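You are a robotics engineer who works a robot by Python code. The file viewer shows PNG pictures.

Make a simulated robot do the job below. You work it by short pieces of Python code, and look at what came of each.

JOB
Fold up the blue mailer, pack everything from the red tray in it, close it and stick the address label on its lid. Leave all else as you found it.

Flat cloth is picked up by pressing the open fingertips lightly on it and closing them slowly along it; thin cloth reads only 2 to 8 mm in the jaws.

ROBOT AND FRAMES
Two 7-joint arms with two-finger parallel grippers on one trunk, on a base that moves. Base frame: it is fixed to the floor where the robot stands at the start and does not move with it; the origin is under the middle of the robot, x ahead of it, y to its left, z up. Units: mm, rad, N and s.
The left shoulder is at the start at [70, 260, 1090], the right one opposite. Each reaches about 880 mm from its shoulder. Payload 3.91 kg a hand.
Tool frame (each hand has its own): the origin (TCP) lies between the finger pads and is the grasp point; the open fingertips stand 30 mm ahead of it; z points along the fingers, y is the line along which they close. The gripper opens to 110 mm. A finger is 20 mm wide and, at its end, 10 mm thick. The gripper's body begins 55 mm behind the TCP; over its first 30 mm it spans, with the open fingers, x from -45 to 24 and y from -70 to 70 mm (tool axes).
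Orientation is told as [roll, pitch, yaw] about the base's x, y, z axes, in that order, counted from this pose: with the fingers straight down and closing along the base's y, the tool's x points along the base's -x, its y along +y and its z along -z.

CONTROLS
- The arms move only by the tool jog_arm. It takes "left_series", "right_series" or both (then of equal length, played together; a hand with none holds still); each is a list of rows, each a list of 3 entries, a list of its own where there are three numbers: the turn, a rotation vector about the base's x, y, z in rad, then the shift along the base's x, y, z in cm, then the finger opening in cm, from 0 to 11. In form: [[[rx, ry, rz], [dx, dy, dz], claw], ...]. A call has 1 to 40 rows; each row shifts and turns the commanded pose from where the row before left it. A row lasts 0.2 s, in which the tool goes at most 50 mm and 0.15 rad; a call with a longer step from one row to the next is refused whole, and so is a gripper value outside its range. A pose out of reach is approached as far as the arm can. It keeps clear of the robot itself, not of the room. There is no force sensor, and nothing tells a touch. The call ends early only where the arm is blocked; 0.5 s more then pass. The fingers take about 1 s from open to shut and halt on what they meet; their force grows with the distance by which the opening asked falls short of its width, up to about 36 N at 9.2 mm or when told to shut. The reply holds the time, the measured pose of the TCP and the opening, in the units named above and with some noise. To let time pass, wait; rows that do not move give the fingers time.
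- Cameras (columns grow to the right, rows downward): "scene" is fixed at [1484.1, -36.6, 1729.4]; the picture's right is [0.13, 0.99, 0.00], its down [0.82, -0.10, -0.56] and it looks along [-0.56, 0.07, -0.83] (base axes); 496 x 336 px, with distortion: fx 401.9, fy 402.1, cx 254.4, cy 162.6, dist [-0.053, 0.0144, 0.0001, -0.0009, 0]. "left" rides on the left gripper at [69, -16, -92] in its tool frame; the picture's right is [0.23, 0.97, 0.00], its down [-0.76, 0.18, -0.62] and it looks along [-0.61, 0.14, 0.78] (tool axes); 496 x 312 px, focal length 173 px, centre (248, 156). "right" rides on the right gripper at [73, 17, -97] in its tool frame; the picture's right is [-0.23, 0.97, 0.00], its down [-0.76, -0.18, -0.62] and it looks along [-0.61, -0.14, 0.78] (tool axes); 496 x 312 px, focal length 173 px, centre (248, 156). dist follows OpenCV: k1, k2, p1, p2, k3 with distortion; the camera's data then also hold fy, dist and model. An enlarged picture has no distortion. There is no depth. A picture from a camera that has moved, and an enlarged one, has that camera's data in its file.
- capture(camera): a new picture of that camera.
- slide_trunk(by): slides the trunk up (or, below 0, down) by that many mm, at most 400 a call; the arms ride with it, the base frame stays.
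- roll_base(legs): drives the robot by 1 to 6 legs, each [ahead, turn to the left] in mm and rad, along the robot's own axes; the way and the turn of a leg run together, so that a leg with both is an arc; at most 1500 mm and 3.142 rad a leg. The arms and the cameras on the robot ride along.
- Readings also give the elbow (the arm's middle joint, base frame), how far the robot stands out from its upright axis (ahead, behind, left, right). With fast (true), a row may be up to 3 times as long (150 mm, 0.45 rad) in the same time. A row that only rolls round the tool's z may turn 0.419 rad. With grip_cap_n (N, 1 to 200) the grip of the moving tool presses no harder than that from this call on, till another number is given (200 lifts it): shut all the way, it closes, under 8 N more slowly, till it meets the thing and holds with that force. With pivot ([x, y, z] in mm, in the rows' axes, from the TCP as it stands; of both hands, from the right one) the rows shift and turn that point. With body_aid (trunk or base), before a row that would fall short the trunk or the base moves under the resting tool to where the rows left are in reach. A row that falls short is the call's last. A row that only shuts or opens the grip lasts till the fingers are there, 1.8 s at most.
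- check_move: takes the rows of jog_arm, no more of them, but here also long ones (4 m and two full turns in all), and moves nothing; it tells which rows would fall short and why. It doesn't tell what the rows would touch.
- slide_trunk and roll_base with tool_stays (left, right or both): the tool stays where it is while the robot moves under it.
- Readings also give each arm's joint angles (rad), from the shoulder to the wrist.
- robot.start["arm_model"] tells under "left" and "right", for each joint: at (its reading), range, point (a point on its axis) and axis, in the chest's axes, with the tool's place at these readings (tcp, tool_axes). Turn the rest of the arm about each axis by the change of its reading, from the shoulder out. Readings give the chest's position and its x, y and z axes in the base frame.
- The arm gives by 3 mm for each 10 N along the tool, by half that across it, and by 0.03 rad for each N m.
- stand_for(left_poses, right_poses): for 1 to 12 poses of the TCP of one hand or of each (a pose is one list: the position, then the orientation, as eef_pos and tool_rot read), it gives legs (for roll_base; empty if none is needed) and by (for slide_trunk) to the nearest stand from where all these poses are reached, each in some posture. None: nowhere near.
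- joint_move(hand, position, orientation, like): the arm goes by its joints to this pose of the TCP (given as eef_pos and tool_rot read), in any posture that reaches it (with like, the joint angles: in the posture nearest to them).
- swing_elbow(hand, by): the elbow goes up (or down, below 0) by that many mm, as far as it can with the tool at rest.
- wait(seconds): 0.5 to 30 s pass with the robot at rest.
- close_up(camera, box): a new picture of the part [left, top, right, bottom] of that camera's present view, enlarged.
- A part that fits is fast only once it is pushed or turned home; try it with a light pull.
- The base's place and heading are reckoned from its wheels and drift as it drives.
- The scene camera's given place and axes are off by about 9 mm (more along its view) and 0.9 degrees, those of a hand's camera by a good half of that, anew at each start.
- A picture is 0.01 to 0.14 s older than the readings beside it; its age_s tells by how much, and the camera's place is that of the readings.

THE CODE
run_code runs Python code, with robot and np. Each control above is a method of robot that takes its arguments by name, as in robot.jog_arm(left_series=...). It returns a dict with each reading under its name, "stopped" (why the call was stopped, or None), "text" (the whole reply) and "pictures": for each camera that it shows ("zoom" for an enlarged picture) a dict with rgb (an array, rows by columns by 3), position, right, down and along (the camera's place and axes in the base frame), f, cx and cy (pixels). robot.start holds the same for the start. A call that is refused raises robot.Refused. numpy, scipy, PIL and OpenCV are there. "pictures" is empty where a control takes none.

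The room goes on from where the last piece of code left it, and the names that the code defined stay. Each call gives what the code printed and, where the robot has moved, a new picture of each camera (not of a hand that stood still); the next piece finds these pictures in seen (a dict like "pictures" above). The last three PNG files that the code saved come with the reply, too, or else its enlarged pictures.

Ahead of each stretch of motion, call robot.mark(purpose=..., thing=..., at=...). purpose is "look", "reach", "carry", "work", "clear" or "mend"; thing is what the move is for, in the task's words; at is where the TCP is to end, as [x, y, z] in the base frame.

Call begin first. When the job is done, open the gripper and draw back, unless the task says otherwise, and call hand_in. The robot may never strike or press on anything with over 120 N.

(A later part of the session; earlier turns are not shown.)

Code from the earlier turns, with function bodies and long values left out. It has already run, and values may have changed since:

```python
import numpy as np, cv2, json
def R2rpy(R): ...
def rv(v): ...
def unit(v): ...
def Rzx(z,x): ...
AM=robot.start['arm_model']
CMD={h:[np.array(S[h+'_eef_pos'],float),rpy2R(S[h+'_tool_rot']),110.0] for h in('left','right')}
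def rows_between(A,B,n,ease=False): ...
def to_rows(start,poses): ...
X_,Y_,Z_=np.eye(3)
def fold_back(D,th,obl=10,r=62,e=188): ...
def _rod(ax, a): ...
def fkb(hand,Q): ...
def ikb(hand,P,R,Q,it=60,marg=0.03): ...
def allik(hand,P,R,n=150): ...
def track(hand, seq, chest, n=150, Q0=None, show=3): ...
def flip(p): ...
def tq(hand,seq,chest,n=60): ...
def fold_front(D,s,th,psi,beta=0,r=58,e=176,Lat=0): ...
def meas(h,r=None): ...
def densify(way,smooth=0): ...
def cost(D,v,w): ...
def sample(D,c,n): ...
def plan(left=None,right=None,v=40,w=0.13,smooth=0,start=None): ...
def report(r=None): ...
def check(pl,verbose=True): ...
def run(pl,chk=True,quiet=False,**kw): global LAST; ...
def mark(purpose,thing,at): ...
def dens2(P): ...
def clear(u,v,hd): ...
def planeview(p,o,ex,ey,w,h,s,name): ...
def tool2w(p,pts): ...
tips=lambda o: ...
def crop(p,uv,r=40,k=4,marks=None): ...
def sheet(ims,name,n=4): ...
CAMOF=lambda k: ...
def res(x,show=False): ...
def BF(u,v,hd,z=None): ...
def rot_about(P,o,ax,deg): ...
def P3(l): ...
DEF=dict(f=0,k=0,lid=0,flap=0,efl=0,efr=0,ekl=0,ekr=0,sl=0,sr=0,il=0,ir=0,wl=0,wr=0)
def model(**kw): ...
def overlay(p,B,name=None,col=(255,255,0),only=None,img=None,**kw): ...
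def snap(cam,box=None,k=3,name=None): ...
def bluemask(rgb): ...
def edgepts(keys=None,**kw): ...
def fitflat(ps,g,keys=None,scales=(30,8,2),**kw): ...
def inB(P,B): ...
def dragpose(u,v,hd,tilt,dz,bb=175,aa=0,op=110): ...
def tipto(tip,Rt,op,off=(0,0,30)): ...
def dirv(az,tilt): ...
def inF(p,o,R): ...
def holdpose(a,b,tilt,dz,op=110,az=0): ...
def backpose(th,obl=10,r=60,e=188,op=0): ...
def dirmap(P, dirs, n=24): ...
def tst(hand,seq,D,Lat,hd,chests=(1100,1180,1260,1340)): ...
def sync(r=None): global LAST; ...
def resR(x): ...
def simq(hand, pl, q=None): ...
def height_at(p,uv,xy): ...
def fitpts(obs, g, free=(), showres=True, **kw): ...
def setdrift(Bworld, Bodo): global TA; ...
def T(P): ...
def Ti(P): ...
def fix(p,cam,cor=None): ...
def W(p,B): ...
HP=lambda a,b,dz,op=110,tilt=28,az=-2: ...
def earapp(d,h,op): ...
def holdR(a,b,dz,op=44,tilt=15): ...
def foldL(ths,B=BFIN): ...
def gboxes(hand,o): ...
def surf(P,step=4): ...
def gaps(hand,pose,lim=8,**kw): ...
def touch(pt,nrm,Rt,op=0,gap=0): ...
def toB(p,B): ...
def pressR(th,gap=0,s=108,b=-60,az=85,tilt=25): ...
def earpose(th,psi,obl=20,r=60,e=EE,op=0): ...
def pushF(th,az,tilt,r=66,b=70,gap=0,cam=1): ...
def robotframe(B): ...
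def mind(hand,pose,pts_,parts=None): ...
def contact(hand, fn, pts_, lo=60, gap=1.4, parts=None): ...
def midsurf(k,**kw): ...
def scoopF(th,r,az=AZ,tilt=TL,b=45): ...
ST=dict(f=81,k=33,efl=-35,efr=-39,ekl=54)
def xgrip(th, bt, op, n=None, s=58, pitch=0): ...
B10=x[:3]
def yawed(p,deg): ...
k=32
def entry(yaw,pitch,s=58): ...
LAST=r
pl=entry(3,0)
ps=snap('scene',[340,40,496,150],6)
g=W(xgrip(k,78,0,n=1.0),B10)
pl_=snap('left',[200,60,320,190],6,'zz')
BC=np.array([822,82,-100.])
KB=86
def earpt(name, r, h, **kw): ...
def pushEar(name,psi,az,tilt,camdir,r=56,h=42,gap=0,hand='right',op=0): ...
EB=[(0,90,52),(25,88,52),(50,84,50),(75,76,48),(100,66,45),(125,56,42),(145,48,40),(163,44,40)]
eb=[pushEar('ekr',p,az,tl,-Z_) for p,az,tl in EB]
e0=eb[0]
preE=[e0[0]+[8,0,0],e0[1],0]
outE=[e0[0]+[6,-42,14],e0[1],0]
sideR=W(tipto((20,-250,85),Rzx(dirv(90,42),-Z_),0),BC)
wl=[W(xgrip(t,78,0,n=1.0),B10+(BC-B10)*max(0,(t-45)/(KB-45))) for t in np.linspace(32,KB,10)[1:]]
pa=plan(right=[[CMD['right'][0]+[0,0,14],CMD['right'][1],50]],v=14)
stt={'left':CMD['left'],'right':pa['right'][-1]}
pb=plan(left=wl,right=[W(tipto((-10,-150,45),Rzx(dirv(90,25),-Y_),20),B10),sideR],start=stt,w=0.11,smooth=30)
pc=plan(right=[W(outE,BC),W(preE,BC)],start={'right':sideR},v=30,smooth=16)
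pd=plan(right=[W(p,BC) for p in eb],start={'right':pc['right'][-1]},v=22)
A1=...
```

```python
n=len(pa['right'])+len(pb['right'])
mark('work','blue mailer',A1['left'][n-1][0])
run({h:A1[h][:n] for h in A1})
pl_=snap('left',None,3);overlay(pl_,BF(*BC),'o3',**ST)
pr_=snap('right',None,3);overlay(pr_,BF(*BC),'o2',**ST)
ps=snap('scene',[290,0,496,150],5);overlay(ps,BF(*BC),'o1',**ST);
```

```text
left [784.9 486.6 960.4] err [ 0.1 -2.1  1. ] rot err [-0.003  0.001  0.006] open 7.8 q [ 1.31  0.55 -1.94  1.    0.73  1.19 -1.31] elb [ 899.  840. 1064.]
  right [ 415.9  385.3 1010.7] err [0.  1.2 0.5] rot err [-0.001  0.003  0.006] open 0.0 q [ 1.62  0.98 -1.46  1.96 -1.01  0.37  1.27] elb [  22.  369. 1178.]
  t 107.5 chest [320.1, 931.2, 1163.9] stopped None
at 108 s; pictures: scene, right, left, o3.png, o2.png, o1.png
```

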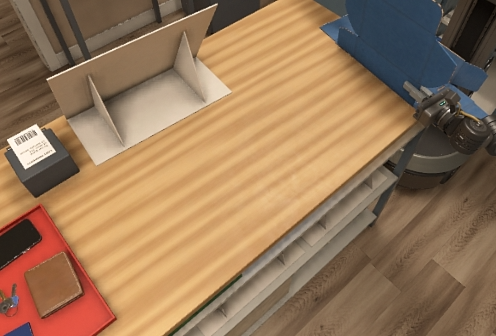

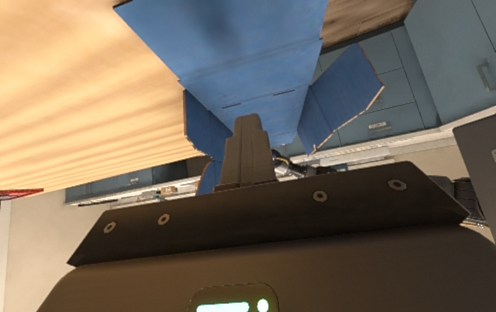

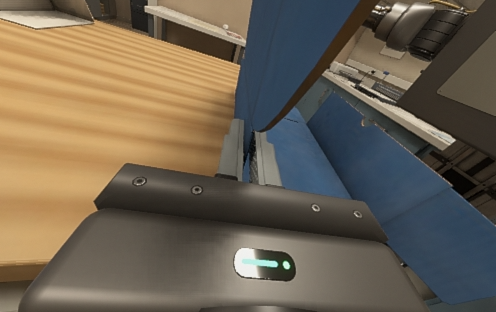

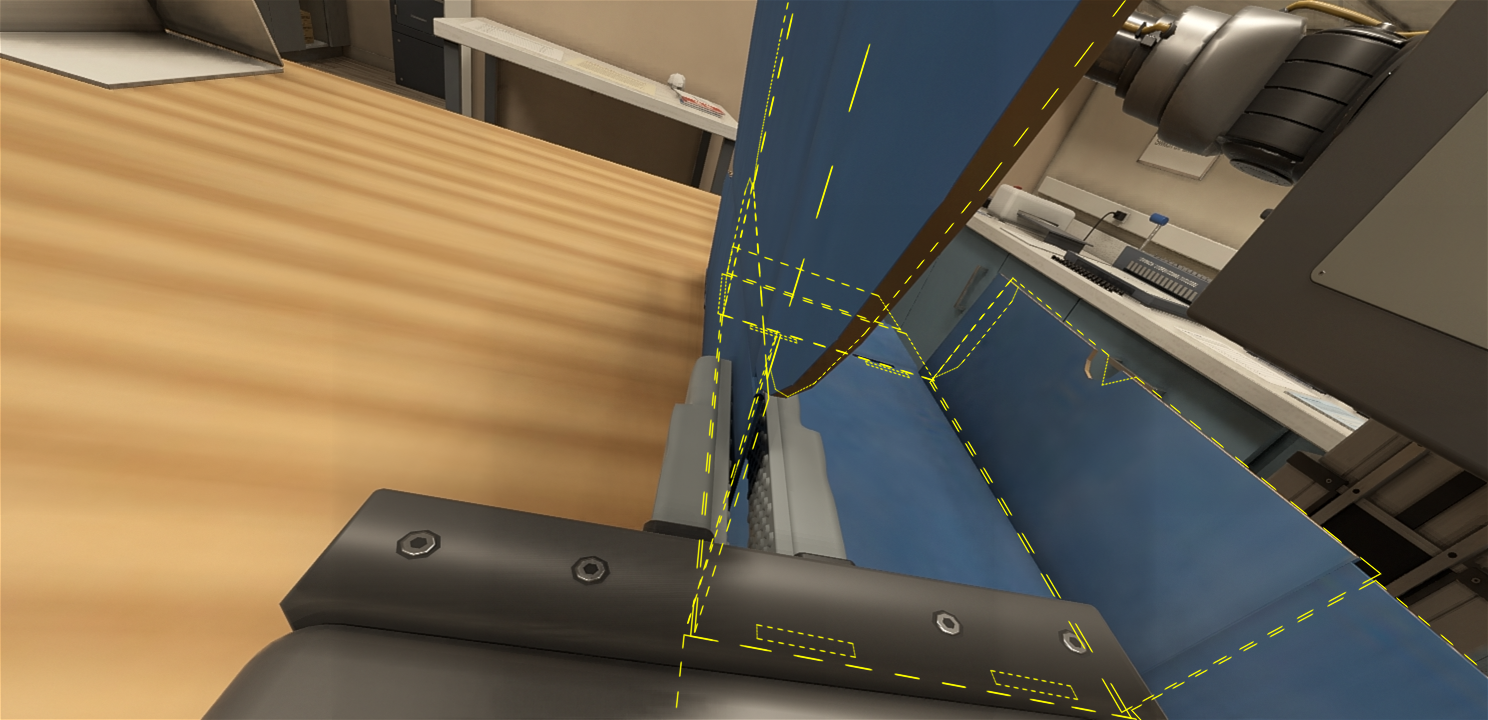

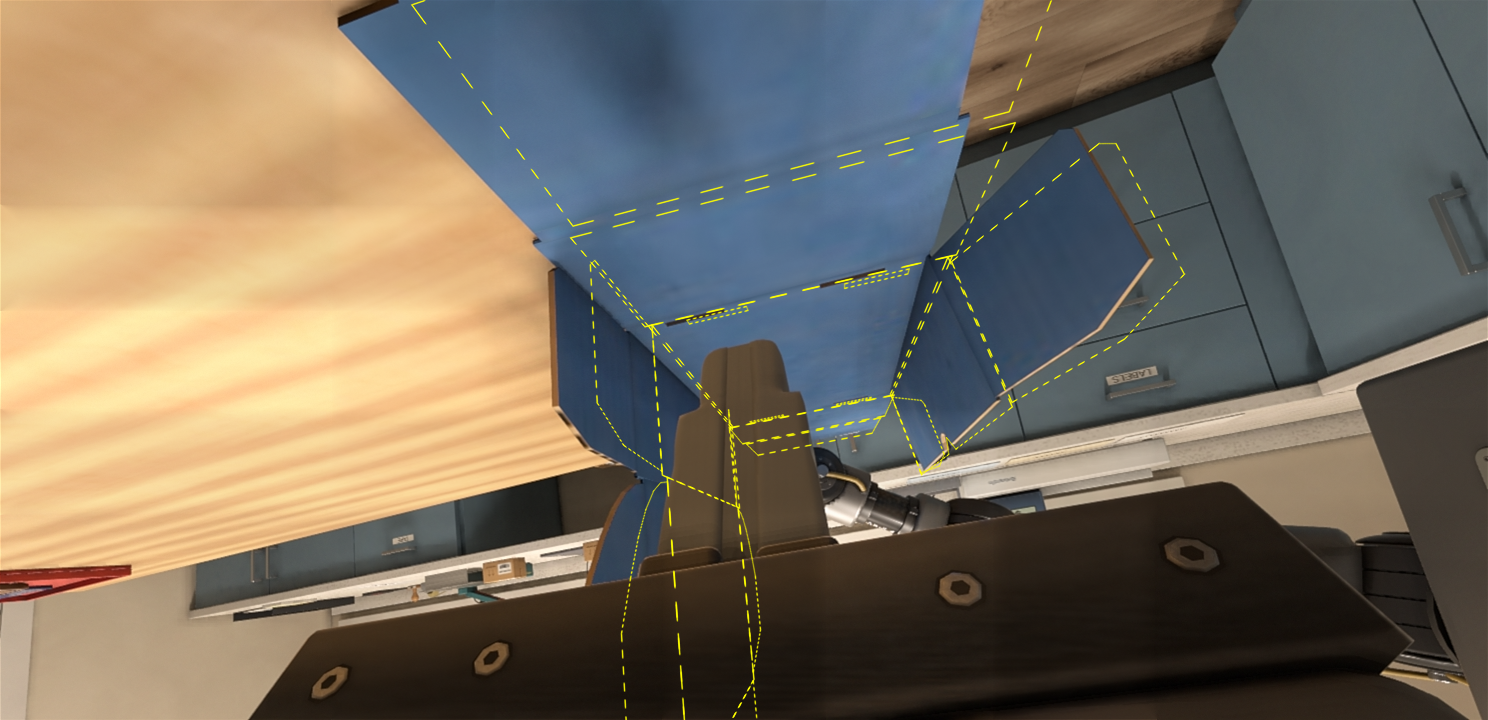

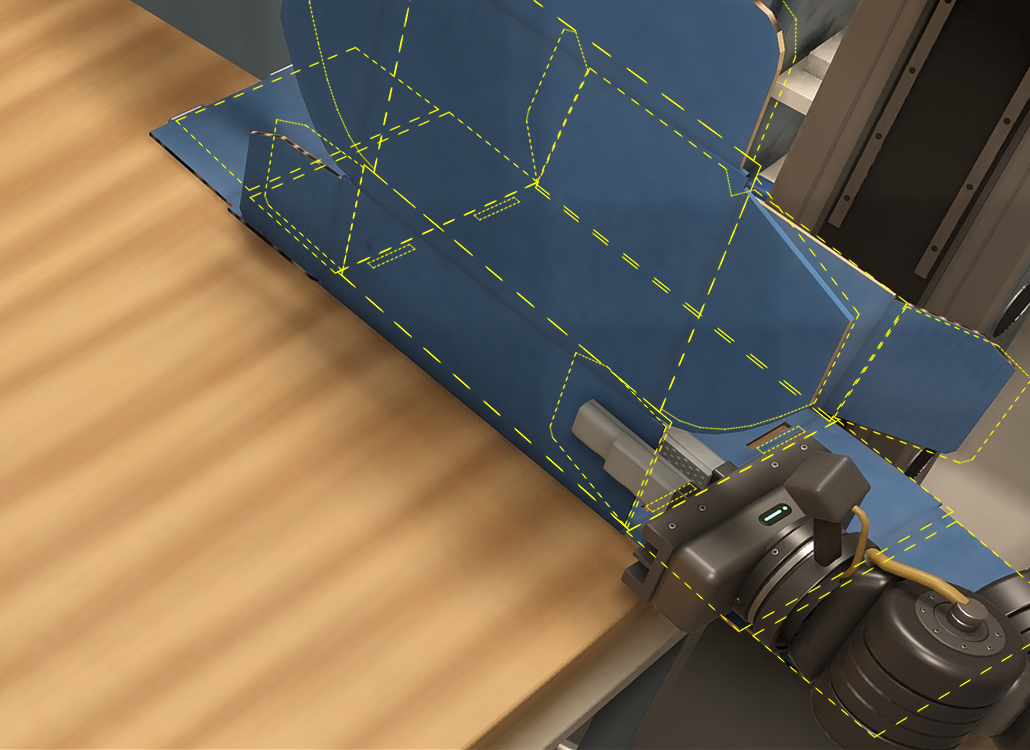

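```python
obs=[(pr_,(76,-296.5),(340,27)),(pr_,(83,-209.5),(534,243)),(pr_,(-83,-209.5),(968,118)),(pr_,(60,-117),(669,325)),(pr_,(-60,-122),(885,269)),(pr_,('ekr',3),(557,406)),(pr_,('ekr',2),(555,270)),
(pr_,('efr',3),(1149,259)),(pr_,('efr',2),(1072,129)),(pr_,('efr',5),(998,396)),(pr_,('efr',0),(932,257)),(ps,(76,-296.5),(150,133)),(ps,(-60,122),(791,428)),(pl_,('front',2),(1361,560)),(pl_,('front',6),(1002,274))]
x=fitpts(obs,BC,free=('f','k','efr','ekr'),**ST);B11=x[:3]
ST.update(f=x[3],k=x[4],efr=x[5],ekr=x[6])
overlay(pr_,BF(*B11),'o2',**ST);print(toB(meas('left'),B11)[0])
```

```text
fit [ 8.175e+02  7.470e+01 -9.800e+01  7.780e+01  8.480e+01 -3.270e+01
  1.000e-01] {'f': np.float64(77.8), 'k': np.float64(84.8), 'efr': np.float64(-32.7), 'ekr': np.float64(0.1)} res [-2.  0. -0.  4.  6.  2. -1.  2.  1. -0.  1.  5.  0.  3.  3.  0. -2. -0.
  3.  3. -3.  4.  3. -4.  2. -0. -1. -1. -3. -1.]
[ 81.84449199 107.55717571  57.51859121]
at 108 s; pictures: o2.png
```

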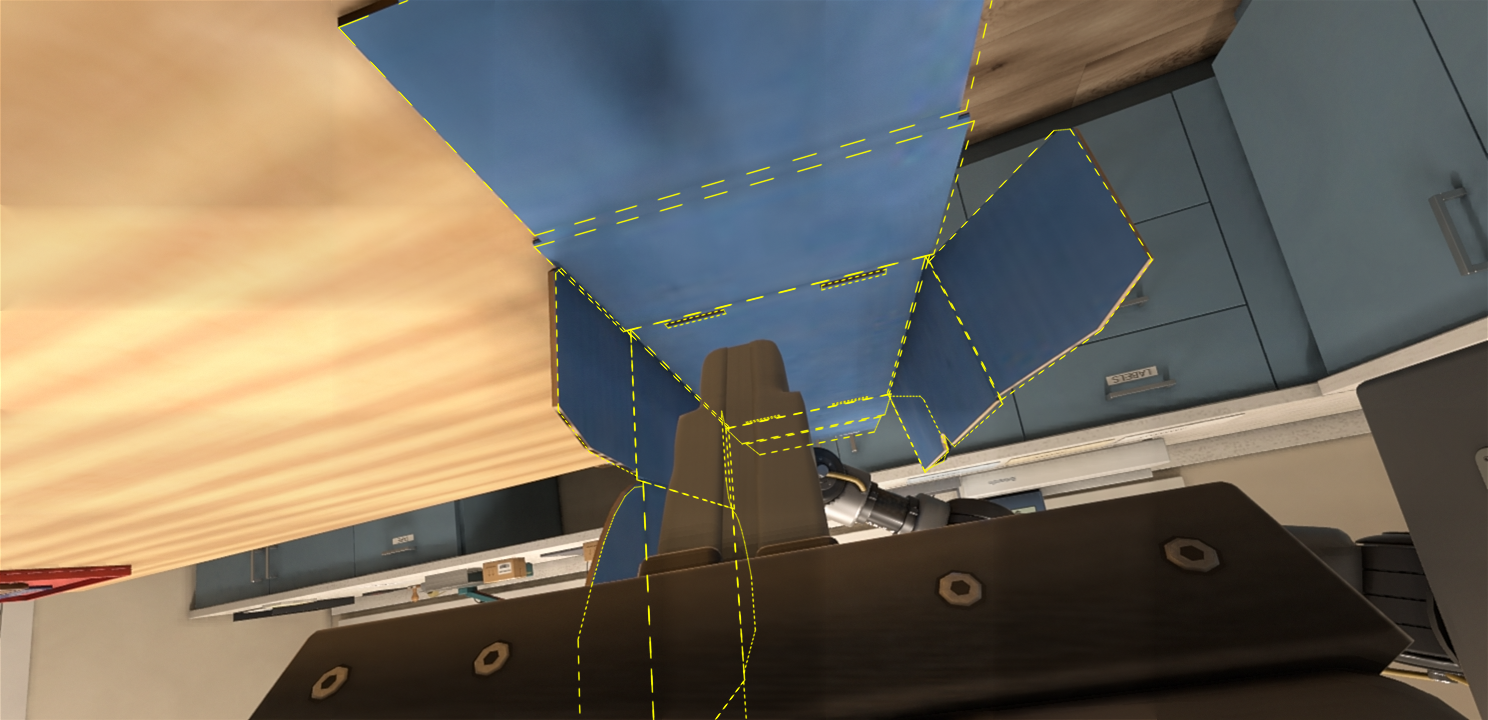

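```python
EB=[(0,90,52),(25,88,52),(50,84,50),(75,76,48),(100,66,45),(125,56,42),(147,48,40),(168,44,40)]
eb=[pushEar('ekr',p,az,tl,-Z_,r=58) for p,az,tl in EB]
e0=eb[0];preE=[e0[0]+[7,0,0],e0[1],0];outE=[e0[0]+[6,-42,14],e0[1],0]
pc=plan(right=[W(outE,B11),W(preE,B11)],v=32,smooth=16)
print(set(gaps('right',toB(p,B11),6,**ST) for p in densify([CMD['right']]+pc['right'])[::3]))
pd=plan(right=[W(p,B11) for p in eb],start={'right':pc['right'][-1]},v=22)
rt=[eb[6],eb[5],eb[4],pushEar('ekr',76,76,40,-Z_,r=60,gap=4)]
pe=plan(right=[W(p,B11) for p in rt],start={'right':pd['right'][-1]},v=25)
mark('work','blue mailer',pd['right'][-1][0])
run({'right':pc['right']+pd['right']+[pd['right'][-1]]*3+pe['right']})
pr_=snap('right',None,3);overlay(pr_,BF(*B11),'o2',**{**ST,'ekr':80})
ps=snap('scene',[290,0,496,150],5);overlay(ps,BF(*B11),'o1',**{**ST,'ekr':80});
```

```text
{''}
  left [784.6 487.  960.3] err [-0.2 -1.7  0.9] rot err [-0.004  0.007  0.005] open 7.8 q [ 1.3   0.55 -1.93  1.    0.73  1.19 -1.3 ] elb [ 900.  842. 1058.]
  right [511.3 409.1 971.2] err [0.4 2.1 0. ] rot err [ 0.005 -0.006  0.004] open 0.0 q [ 1.53  0.74 -1.46  1.95 -0.96  0.02  1.56] elb [ 111.  352. 1155.]
  t 113.2 chest [319.8, 929.2, 1161.9] stopped None
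at 113 s; pictures: scene, right, left, o2.png, o1.png
```

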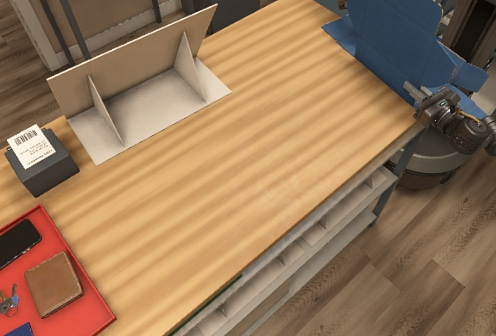

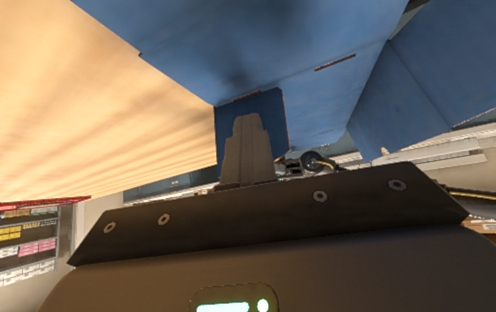

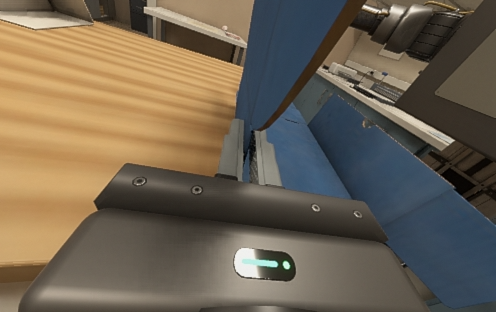

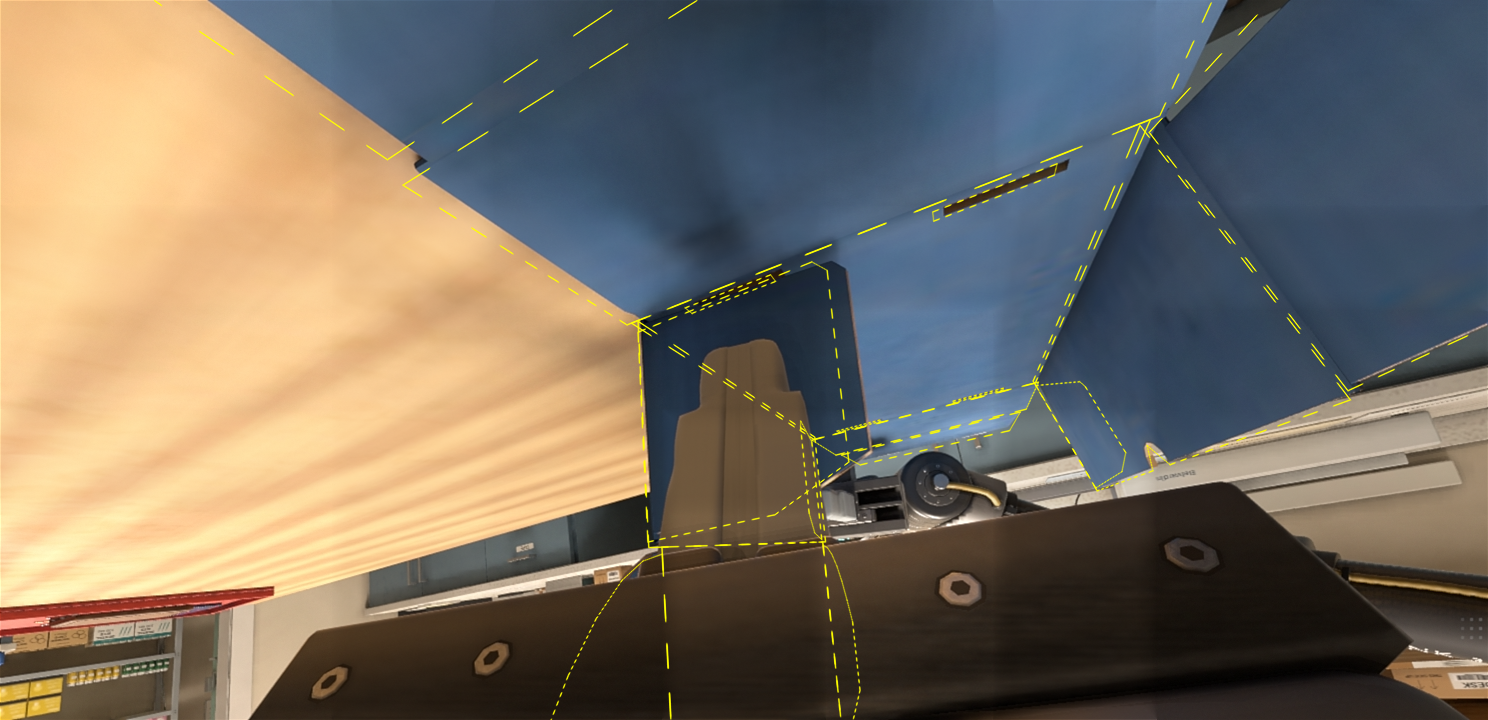

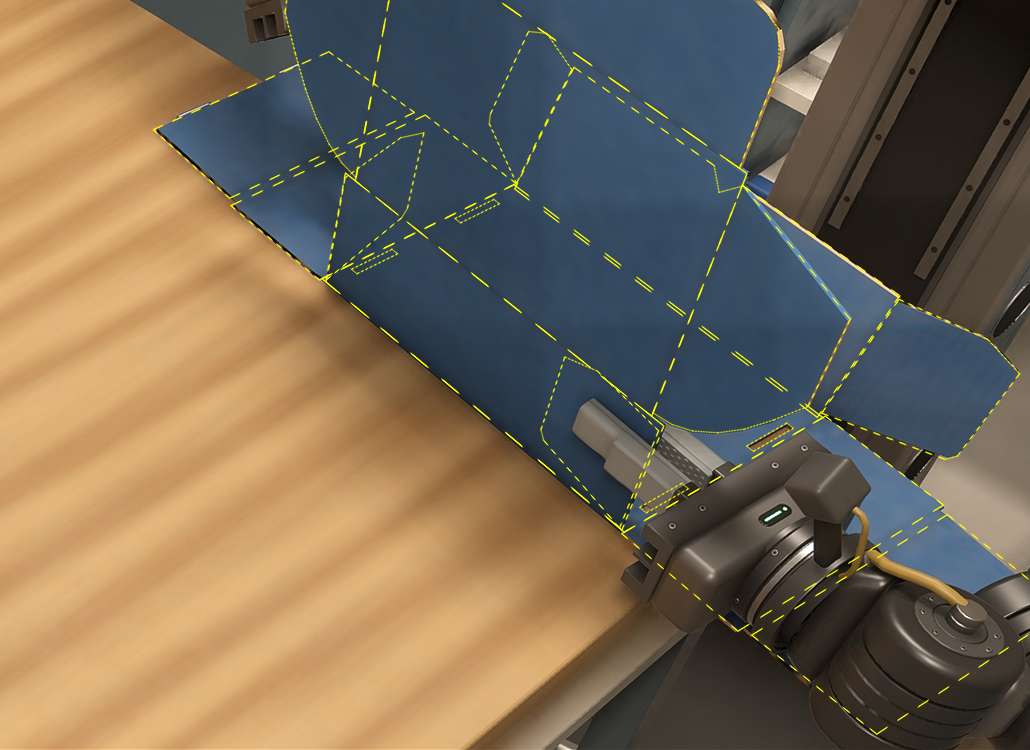

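```python
obs=[(pr_,(83,-209.5),(415,166)),(pr_,(-60,-122),(1069,160)),(pr_,(-26.5,-117),(944,216)),(pr_,('ekr',3),(871,450)),(pr_,('ekr',2),(845,268)),(pr_,('efr',5),(1349,384)),(pr_,('efr',0),(1166,121)),(ps,(76,-296.5),(155,129)),(ps,(-60,122),(791,428)),(ps,('front',2),(898,297))]
x=fitpts(obs,B11,free=('f','ekr'),**{**ST,'ekr':85});B12=x[:3];ST.update(f=x[3],ekr=x[4])
def earsq(name,psi,f,op,tilt=25,r=56,h=45,gap=0,hand='right'):
    s=-1 if name.endswith('r') else 1
    kw={**ST,name:psi,'f':f};pt,n=earpt(name,r,h,**kw);Rt=Rzx(dirv(-90*s,tilt),s*Y_ if hand=='right' else -Y_*s)
    rear=-1 if (Rt[:,1]@X_)<0 else 1
    return contact(hand,lambda d:tipto(pt+n*d,Rt,op,(0,rear*(op/2+5),30)),surf(model(**kw)[name],3),lo=26,gap=2.8+gap,parts=('tip'+'-+'[rear>0],'fin'+'-+'[rear>0]))
EF=[(-33,78,8),(0,80,14),(30,83,40),(60,86,66),(90,86,82),(115,86,74),(135,87,54),(152,88,34),(168,88,16)]
ef=[earsq('efr',p,f,o) for p,f,o in EF]
for (p,f,o),q in zip(EF,ef): print(p,tool2w(q,[(0,-o/2,30),(0,o/2,30)]).round(0).tolist(),gaps('right',q,10,**{**ST,'efr':p,'f':f}))
```

```text
fit [817.2  77.1 -98.8  80.1  82.6] {'f': np.float64(80.1), 'ekr': np.float64(82.6)} res [-4.  3.  4. -3.  3. -1. -4.  9. -1.  0.  3.  8.  0.  5.  4. -5.  3. -0.
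 -1. -0.]
-33 [[-147.0, -156.0, 32.0], [-155.0, -156.0, 32.0]] tip-/efr 10, fin-/efr 2
0 [[-109.0, -179.0, 40.0], [-123.0, -179.0, 40.0]] tip-/efr 8, fin-/efr 3
30 [[-73.0, -177.0, 46.0], [-113.0, -177.0, 46.0]] tip-/efr 3, fin-/efr 3
60 [[-46.0, -161.0, 46.0], [-112.0, -161.0, 46.0]] tip-/efr 3, fin-/efr 9
90 [[-33.0, -133.0, 47.0], [-115.0, -133.0, 47.0]] tip-/efr 3
115 [[-34.0, -109.0, 47.0], [-108.0, -109.0, 47.0]] tip-/efr 3
135 [[-41.0, -91.0, 46.0], [-95.0, -91.0, 46.0]] fin+/efr 10, tip-/efr 3
152 [[-53.0, -78.0, 45.0], [-87.0, -78.0, 45.0]] tip+/front 5, fin+/front 5, fin+/efr 10, tip-/efr 3, fin-/efr 8
168 [[-69.0, -70.0, 44.0], [-85.0, -70.0, 44.0]] tip+/front 2, fin+/front 2, tip+/efr 7, fin+/efr 5, tip-/efr 3, fin-/efr 5
at 113 s; pictures: none, as the robot has not moved
```

```python
names=['plan','check','run','simq','report','sync','mark','meas','densify','track','tq','tst','robotframe','Rzx','dirv','tipto','flip','yawed','BF','W','toB','inB','tool2w','model','surf','gaps','mind','contact','touch','xgrip','earpt','pushEar','earsq','scoopF','holdR','snap','zoom','overlay','fitpts','fitflat','onz','ray','proj','tri','topdown','planeview','crop','sheet','T','Ti','setdrift','fix']
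print(DEF)
report()
ps=snap('scene',None,2,'sc'); 
pr=snap('right',[0,0,496,312],2,'rc')
overlay(pr,BF(*B12),'rc_o',**ST)
for p in ef: print(p[0].round(1),p[1][:,2].round(2),p[1][:,0].round(2),p[2],gaps('right',p,5,**ST))
print(toB(CMD['right'],B12))
```

```text
{'f': 0, 'k': 0, 'lid': 0, 'flap': 0, 'efl': 0, 'efr': 0, 'ekl': 0, 'ekr': 0, 'sl': 0, 'sr': 0, 'il': 0, 'ir': 0, 'wl': 0, 'wr': 0}
  left [784.6 487.  960.3] err [-0.2 -1.7  0.9] rot err [-0.004  0.007  0.005] open 7.8 q [ 1.3   0.55 -1.93  1.    0.73  1.19 -1.3 ] elb [ 900.  842. 1058.]
  right [511.3 409.1 971.2] err [0.4 2.1 0. ] rot err [ 0.005 -0.006  0.004] open 0.0 q [ 1.53  0.74 -1.46  1.95 -0.96  0.02  1.56] elb [ 111.  352. 1155.]
  t 113.2 chest [319.8, 929.2, 1161.9] stopped None
[-150.5 -168.5   58.9] [ 0.    0.42 -0.91] [ 0.   -0.91 -0.42] 8 fin-/efr 4
[-116.1 -191.7   67.4] [ 0.    0.42 -0.91] [ 0.   -0.91 -0.42] 14 tip+/efr -5, fin+/efr 4
[ -93.1 -189.7   72.7] [ 0.    0.42 -0.91] [ 0.   -0.91 -0.42] 40 tip+/efr -2
[ -79.5 -173.6   73.7] [ 0.    0.42 -0.91] [ 0.   -0.91 -0.42] 66 tip+/efr -5, fin+/efr 0
[ -74.3 -145.7   74.6] [ 0.    0.42 -0.91] [ 0.   -0.91 -0.42] 82 tip+/efr 4, fin+/efr 1
[ -70.9 -122.    74.5] [ 0.    0.42 -0.91] [ 0.   -0.91 -0.42] 74 
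[ -68.4 -103.5   73.2] [ 0.    0.42 -0.91] [ 0.   -0.91 -0.42] 54 tip+/front 3, fin+/front 1
[-70.4 -90.5  72. ] [ 0.    0.42 -0.91] [ 0.   -0.91 -0.42] 34 tip+/front -4, fin+/front -7
[-76.6 -82.5  71.4] [ 0.    0.42 -0.91] [ 0.   -0.91 -0.42] 16 tip+/front -5, fin+/front -6
[array([  31.01002139, -171.18322847,   68.31262476]), array([[-1.74393511e-01, -9.73741958e-01,  1.46333531e-01],
       [-7.45929616e-01,  2.27654561e-01,  6.25909266e-01],
       [-6.42787610e-01, -1.38777878e-17, -7.66044443e-01]]), np.float64(0.0)]
at 113 s; pictures: sc.png, rc.png, rc_o.png
```

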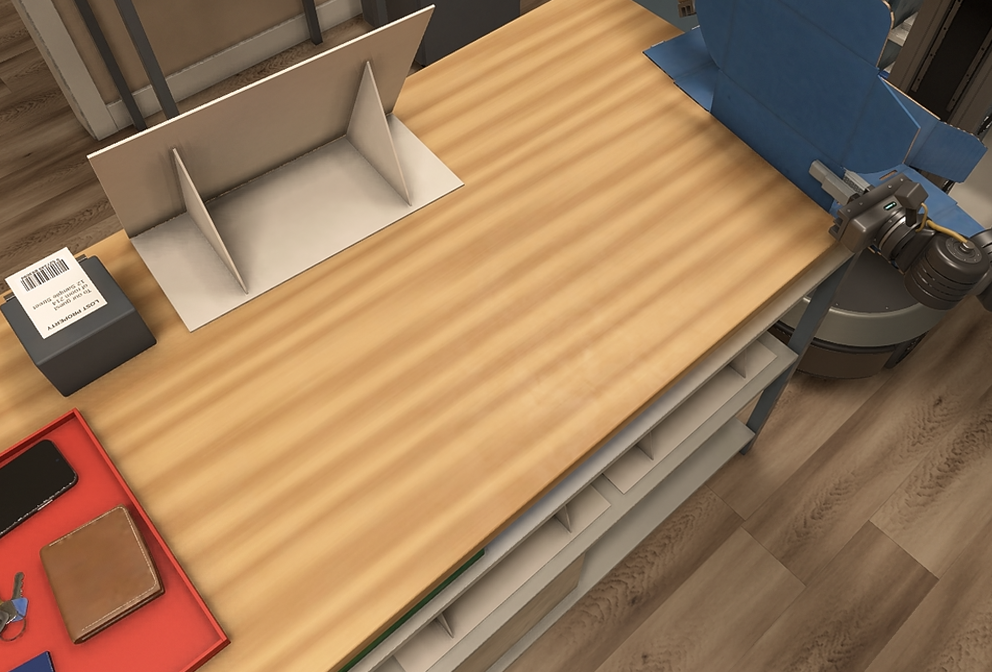

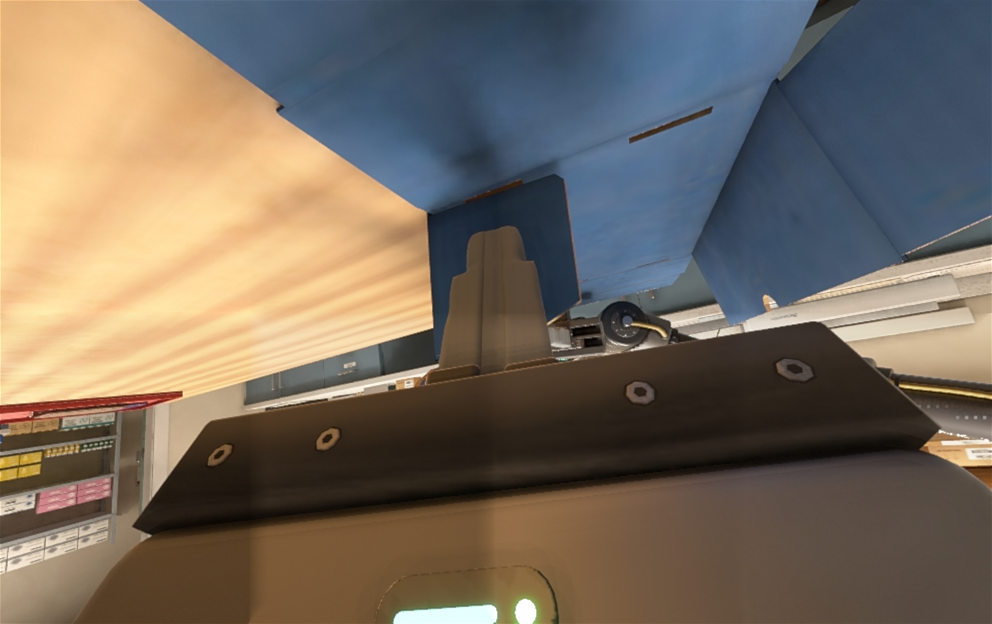

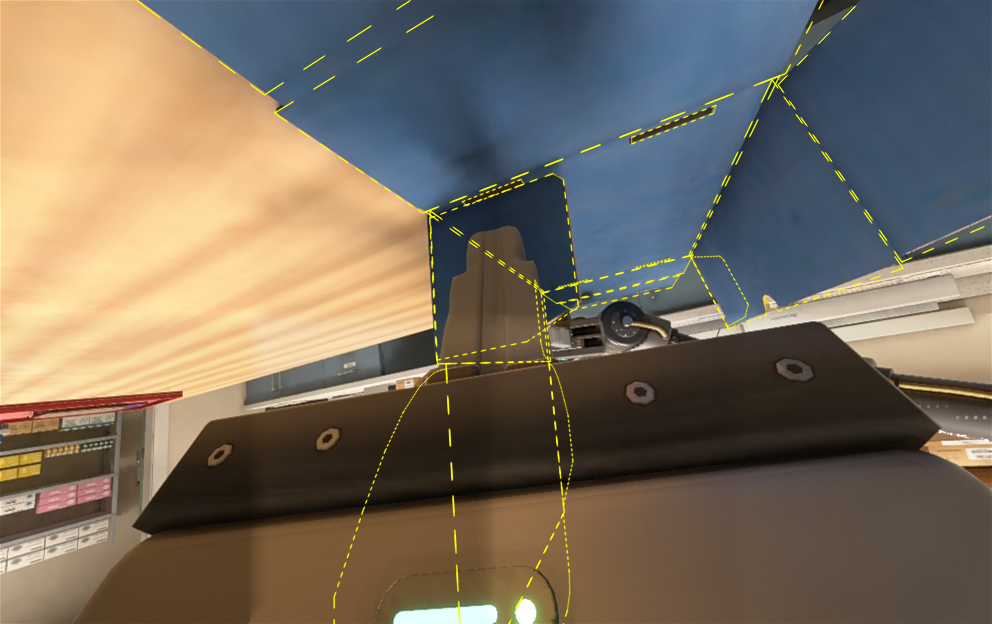

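```python
for (psi,f,op),p in zip(EF,ef): print(psi,f,op,p[0].round(1),gaps('right',p,5,**{**ST,'efr':psi,'f':f}))
cur=toB(CMD['right'],B12); Rt=ef[0][1]
ap=[tipto((-40,-205,48),Rt,4),tipto((-120,-218,42),Rt,8),tipto((-165,-205,36),Rt,8),[ef[0][0]+np.array([-12,-6,0]),Rt,8]]
D=densify([cur]+ap,smooth=20)
for p in D[::10]: print((p[0]+p[1][:,2]*30).round(0),gaps('right',p,12,**ST))
pl=plan(right=[W(p,B12) for p in ap+ef],v=35)
check(pl); simq('right',pl)
```

```text
-33 78 8 [-150.5 -168.5   58.9] fin-/efr 2
0 80 14 [-116.1 -191.7   67.4] fin-/efr 3
30 83 40 [ -93.1 -189.7   72.7] tip-/efr 3, fin-/efr 3
60 86 66 [ -79.5 -173.6   73.7] tip-/efr 3
90 86 82 [ -74.3 -145.7   74.6] tip-/efr 3
115 86 74 [ -70.9 -122.    74.5] tip-/efr 3
135 87 54 [ -68.4 -103.5   73.2] tip-/efr 3
152 88 34 [-70.4 -90.5  72. ] fin+/front 5, tip-/efr 3
168 88 16 [-76.6 -82.5  71.4] tip+/front 2, fin+/front 2, fin+/efr 5, tip-/efr 3
[  35. -152.   45.] 
[  18. -164.   46.] 
[   0. -177.   46.] 
[ -17. -189.   47.] 
[ -35. -200.   47.] 
[ -54. -207.   47.] 
[ -73. -210.   46.] 
[ -93. -214.   44.] 
[-112. -216.   42.] 
[-131. -214.   40.] 
[-150. -209.   38.] 
[-161. -199.   36.] 
[-164. -181.   34.] 
[-163. -162.   32.] 
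check(17 rows): right hand would fall short: row 7 (row 7: joint 4 at its end (1 is at the shoulder); short by 20.0 mm and 0.0 rad; another posture of the arm reaches the last pose; with body_aid the robot looks for a place from which the rows are in reach)
right end q [ 2.25  0.16 -2.39  2.11 -0.27  0.11  1.99] elbow [ 276.  448. 1380.] worst err 15.4
at 113 s; pictures: scene
```

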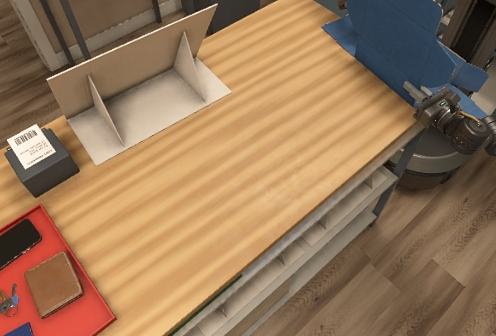

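```python
print(robotframe(B12))
def follow(hand,poses,dch=0,q=None,show=False):
    # follow base-frame poses with my IK from the present posture after a trunk shift dch (tool stays)
    o=np.array(LAST['chest position']);A=np.array(LAST['chest axes']).T;Q=np.array([LAST[hand+'_joint angles'] if q is None else q]);lo,hi=np.array(AM[hand]['range']).T
    worst=0;mg=9;out=[]
    seq=[(CMD[hand],d) for d in np.linspace(0,dch,6)]+[(p,dch) for p in densify([CMD[hand]]+poses)[::8]]+([(poses[-1],dch)] if poses else [])
    for p,d in seq:
        Q,e,pts=ikb(hand,A.T@(p[0]-o-Z_*d),A.T@p[1],Q,it=14);worst=max(worst,e[0]);mg=min(mg,np.minimum(Q[0]-lo,hi-Q[0]).min())
        if show: print(Q[0].round(2),e[0].round(1))
    return round(worst,1),round(mg,2),Q[0].round(2),(A@pts[0,3]+o+Z_*dch).round(0)
print(np.array(AM['right']['range']).round(2).tolist())
for d in (0,50,100,150,200):
    print(d,follow('right',[W(p,B12) for p in ap+ef],d),follow('left',[],d))
```

```text
(np.float64(530.5657559804737), np.float64(45.57392462272294), np.float64(-6.795542758708858))
[[-1.15, 2.97], [-0.4, 2.57], [-2.57, 2.57], [0.03, 2.51], [-1.47, 1.47], [-2.01, 2.01], [-3.0, 3.0]]
0 (np.float64(162.7), np.float64(0.03), array([ 2.25,  0.16, -2.39,  2.11, -0.27,  0.11,  1.99]), array([ 276.,  448., 1380.])) (np.float64(0.0), np.float64(0.62), array([ 1.31,  0.55, -1.94,  1.01,  0.73,  1.19, -1.31]), array([ 899.,  841., 1064.]))
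50 (np.float64(11.3), np.float64(0.03), array([ 2.11,  0.16, -2.39,  2.09, -0.3 ,  0.01,  1.93]), array([ 293.,  427., 1386.])) (np.float64(0.0), np.float64(0.62), array([ 1.19,  0.49, -1.87,  0.85,  0.73,  1.28, -1.35]), array([ 879.,  832., 1074.]))
100 (np.float64(0.0), np.float64(0.03), array([ 1.63,  0.36, -1.84,  2.03, -0.89, -0.14,  1.73]), array([ 254.,  365., 1275.])) (np.float64(0.0), np.float64(0.59), array([ 1.07,  0.4 , -1.76,  0.64,  0.67,  1.42, -1.43]), array([ 847.,  819., 1084.]))
150 (np.float64(0.0), np.float64(0.12), array([ 1.37,  0.38, -1.65,  1.95, -1.05, -0.26,  1.58]), array([ 243.,  370., 1239.])) (np.float64(0.0), np.float64(0.25), array([ 0.98,  0.24, -1.62,  0.29,  0.45,  1.64, -1.66]), array([ 796.,  787., 1102.]))
200 (np.float64(0.0), np.float64(0.23), array([ 1.27,  0.38, -1.69,  1.87, -0.97, -0.31,  1.46]), array([ 240.,  378., 1253.])) (np.float64(26.1), np.float64(0.15), array([ 0.98,  0.31, -1.65,  0.46, -0.  ,  1.53, -2.12]), array([ 816.,  807., 1154.]))
at 113 s; pictures: none, as the robot has not moved
```

```python
def earsq2(name,psi,f,op,tilt=25,r=56,h=45,gap=0,hand='right',daz=0,lean=0):
    s=-1 if name.endswith('r') else 1
    kw={**ST,name:psi,'f':f};pt,n=earpt(name,r,h,**kw);Rt=rv(Y_*np.radians(lean))@rv(Z_*np.radians(daz))@Rzx(dirv(-90*s,tilt),s*Y_ if hand=='right' else -Y_*s)
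    rear=-1 if (Rt[:,1]@X_)<0 else 1
    return contact(hand,lambda d:tipto(pt+n*d,Rt,op,(0,rear*(op/2+5),30)),surf(model(**kw)[name],3),lo=26,gap=2.8+gap,parts=('tip'+'-+'[rear>0],'fin'+'-+'[rear>0]))
def follow2(hand,start,poses,dch=0,q=None):
    o=np.array(LAST['chest position'])+Z_*dch;A=np.array(LAST['chest axes']).T;Q=np.array([LAST[hand+'_joint angles'] if q is None else q]);lo,hi=np.array(AM[hand]['range']).T
    worst=0;mg=9;jm=0
    for p in densify([start]+poses)[::6]+[poses[-1]]:
        Q,e,pts=ikb(hand,A.T@(p[0]-o),A.T@p[1],Q,it=14);worst=max(worst,e[0]);m=np.minimum(Q[0]-lo,hi-Q[0])
        if m.min()<mg: mg=m.min();jm=m.argmin()+1
    return round(worst,1),round(mg,2),jm,Q[0].round(2),(A@pts[0,3]+o).round(0)
for dch in (0,100,120):
  for daz in (0,15,25):
    e0=earsq2('efr',-33,78,8,daz=daz,r=52); e1=earsq2('efr',0,80,14,daz=daz*.6,r=54)
    top=[e0[0]+np.array([-8,-5,68]),e0[1],8]
    seq=[top,[e0[0]+np.array([-7,-4,10]),e0[1],8],e0,e1]+ef[2:]
    st=[CMD['right'][0]+Z_*dch,CMD['right'][1],0]
    print(dch,daz,follow2('right',st,[W(p,B12) for p in seq],dch),gaps('right',e0,6,**ST),e0[0].round(0))
```

```text
0 0 (np.float64(1.5), np.float64(0.03), np.int64(4), array([ 2.25,  0.16, -2.39,  2.11, -0.27,  0.11,  1.99]), array([ 276.,  448., 1380.])) fin-/efr 3 [-148. -165.   59.]
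0 15 (np.float64(0.0), np.float64(0.08), np.int64(4), array([ 1.68,  0.38, -1.51,  2.08, -1.19,  0.02,  1.85]), array([ 245.,  365., 1203.])) fin-/efr -1 [-145. -167.   59.]
0 25 (np.float64(0.0), np.float64(0.15), np.int64(4), array([ 1.68,  0.38, -1.51,  2.08, -1.19,  0.02,  1.85]), array([ 245.,  365., 1204.])) fin-/efr -3 [-142. -168.   59.]
100 0 (np.float64(0.0), np.float64(0.03), np.int64(4), array([ 1.73,  0.32, -2.  ,  2.04, -0.74, -0.12,  1.76]), array([ 263.,  371., 1308.])) fin-/efr 3 [-148. -165.   59.]
100 15 (np.float64(0.0), np.float64(0.1), np.int64(4), array([ 1.47,  0.38, -1.6 ,  2.02, -1.12, -0.18,  1.69]), array([ 246.,  365., 1224.])) fin-/efr -1 [-145. -167.   59.]
100 25 (np.float64(0.0), np.float64(0.17), np.int64(4), array([ 1.47,  0.38, -1.6 ,  2.02, -1.11, -0.18,  1.69]), array([ 246.,  365., 1225.])) fin-/efr -3 [-142. -168.   59.]
120 0 (np.float64(0.0), np.float64(0.04), np.int64(4), array([ 1.42,  0.38, -1.6 ,  1.99, -1.11, -0.22,  1.65]), array([ 245.,  367., 1226.])) fin-/efr 3 [-148. -165.   59.]
120 15 (np.float64(0.0), np.float64(0.12), np.int64(4), array([ 1.42,  0.38, -1.61,  1.99, -1.1 , -0.22,  1.65]), array([ 245.,  367., 1228.])) fin-/efr -1 [-145. -167.   59.]
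120 25 (np.float64(0.0), np.float64(0.18), np.int64(4), array([ 1.43,  0.38, -1.62,  1.99, -1.09, -0.21,  1.65]), array([ 245.,  366., 1229.])) fin-/efr -3 [-142. -168.   59.]
at 113 s; pictures: none, as the robot has not moved
```

```python
e0=earsq2('efr',-33,78,8,daz=20,r=52); e1=earsq2('efr',0,80,14,daz=12,r=54); e2=earsq2('efr',30,83,40,daz=5)
cur=toB(CMD['right'],B12)
seq=[tipto((-25,-170,98),Rzx(dirv(88,34),-Y_),3),[e0[0]+np.array([22,-2,72]),e0[1],8],[e0[0]+np.array([-10,-4,66]),e0[1],8],[e0[0]+np.array([-10,-4,8]),e0[1],8]]
for p in densify([cur]+seq,smooth=16)[::9]: print((p[0]+p[1][:,2]*30).round(0),gaps('right',p,10,**ST))
pl1=plan(right=[W(p,B12) for p in seq],v=36,smooth=16)
pl2=plan(right=[W(p,B12) for p in [e0,e1,e2]+ef[3:]],v=22,start={'right':pl1['right'][-1]})
pl={'right':pl1['right']+pl2['right']}
print(len(pl1['right']),len(pl2['right'])); check(pl); simq('right',pl)
```

```text
[  35. -152.   45.] 
[  22. -156.   57.] 
[   9. -160.   68.] 
[  -4. -164.   80.] 
[ -18. -168.   91.] 
[ -34. -168.   98.] 
[ -52. -166.  100.] 
[ -70. -164.  101.] 
[ -89. -162.  102.] 
[-107. -160.  103.] 
[-126. -159.  103.] 
[-143. -159.  101.] 
[-155. -159.   94.] 
[-158. -160.   79.] 
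[-158. -160.   61.] 
[-158. -160.   44.] fin-/efr 9
9 11
check(20 rows): every row is in reach
right end q [ 1.67  0.38 -1.5   2.08 -1.2   0.02  1.85] elbow [ 245.  365. 1201.] worst err 0.0
at 113 s; pictures: scene
```

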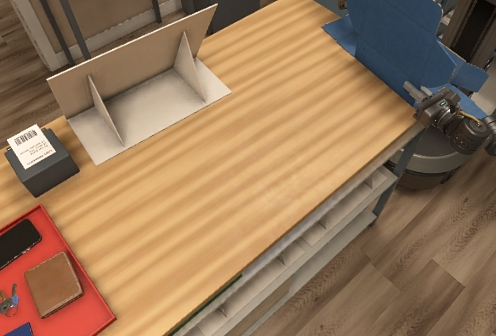

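```python
mark('reach','front right ear of the blue mailer',pl1['right'][-1][0])
run(pl1)
pr=snap('right',[0,0,496,312],2,'rc'); overlay(pr,BF(*B12),'rc_o',**ST)
```

```text
left [784.5 487.1 960.3] err [-0.3 -1.6  0.9] rot err [-0.003  0.008  0.001] open 7.8 q [ 1.3   0.55 -1.93  1.    0.73  1.19 -1.31] elb [ 900.  842. 1058.]
  right [430.1 573.4 971.2] err [2.1 1.5 0.9] rot err [ 0.005 -0.006 -0.008] open 7.9 q [ 1.67  0.61 -1.48  2.4  -1.16  0.15  1.64] elb [ 161.  350. 1199.]
  t 115.5 chest [319.7, 930.4, 1162.2] stopped None
at 116 s; pictures: scene, right, rc.png, rc_o.png
```

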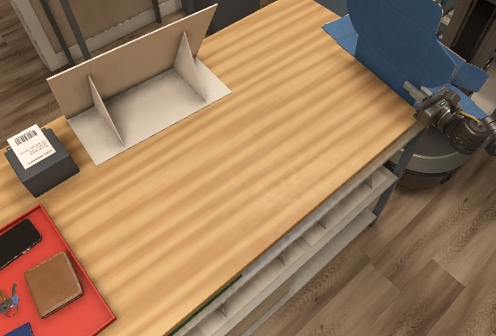

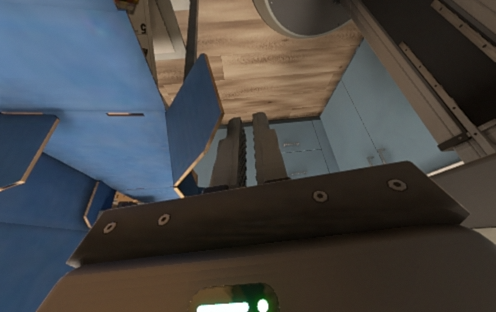

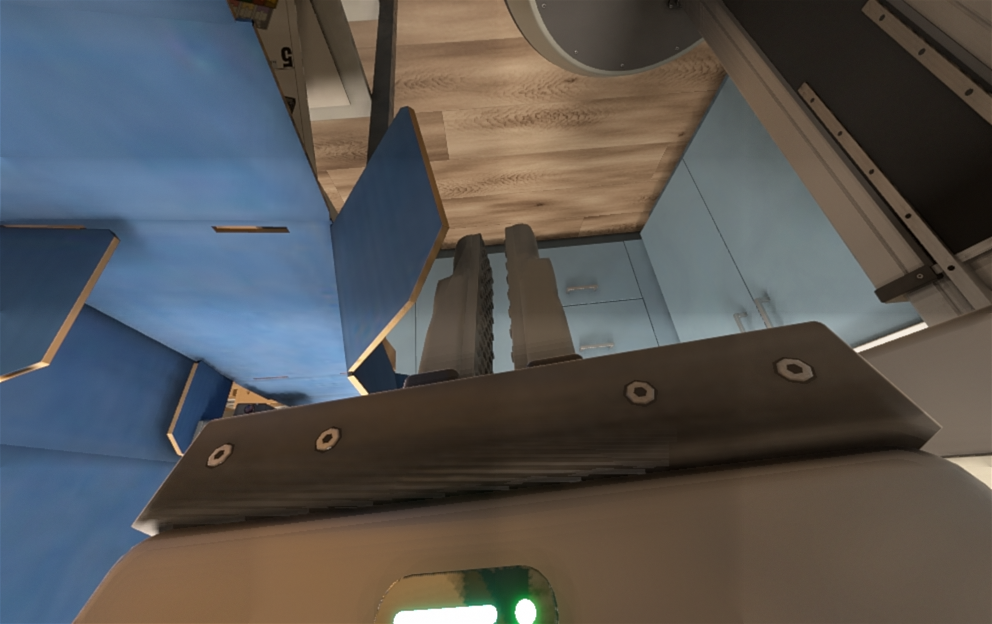

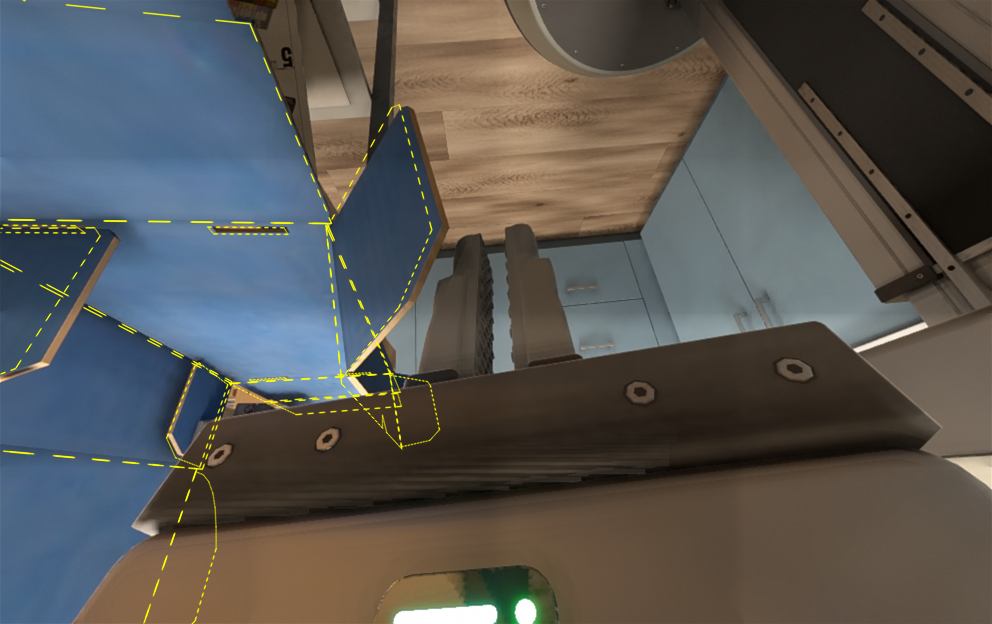

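```python
mark('work','fold the front right ear of the blue mailer in',pl2['right'][-1][0])
run(pl2)
pr=snap('right',[0,0,496,312],2,'rc'); overlay(pr,BF(*B12),'rc_o',**{**ST,'efr':168,'f':88})
```

```text
left [785.1 487.1 960.8] err [ 0.3 -1.6  1.4] rot err [-0.005  0.008  0.004] open 8.0 q [ 1.31  0.55 -1.93  1.    0.73  1.19 -1.3 ] elb [ 900.  842. 1061.]
  right [541.8 544.5 973.8] err [-0.2  1.5 -0.5] rot err [-0.001  0.001 -0.004] open 16.2 q [ 1.69  0.38 -1.51  2.08 -1.19  0.03  1.86] elb [ 243.  365. 1204.]
  t 118.1 chest [320.3, 931.0, 1159.3] stopped None
at 118 s; pictures: scene, right, rc.png, rc_o.png
```

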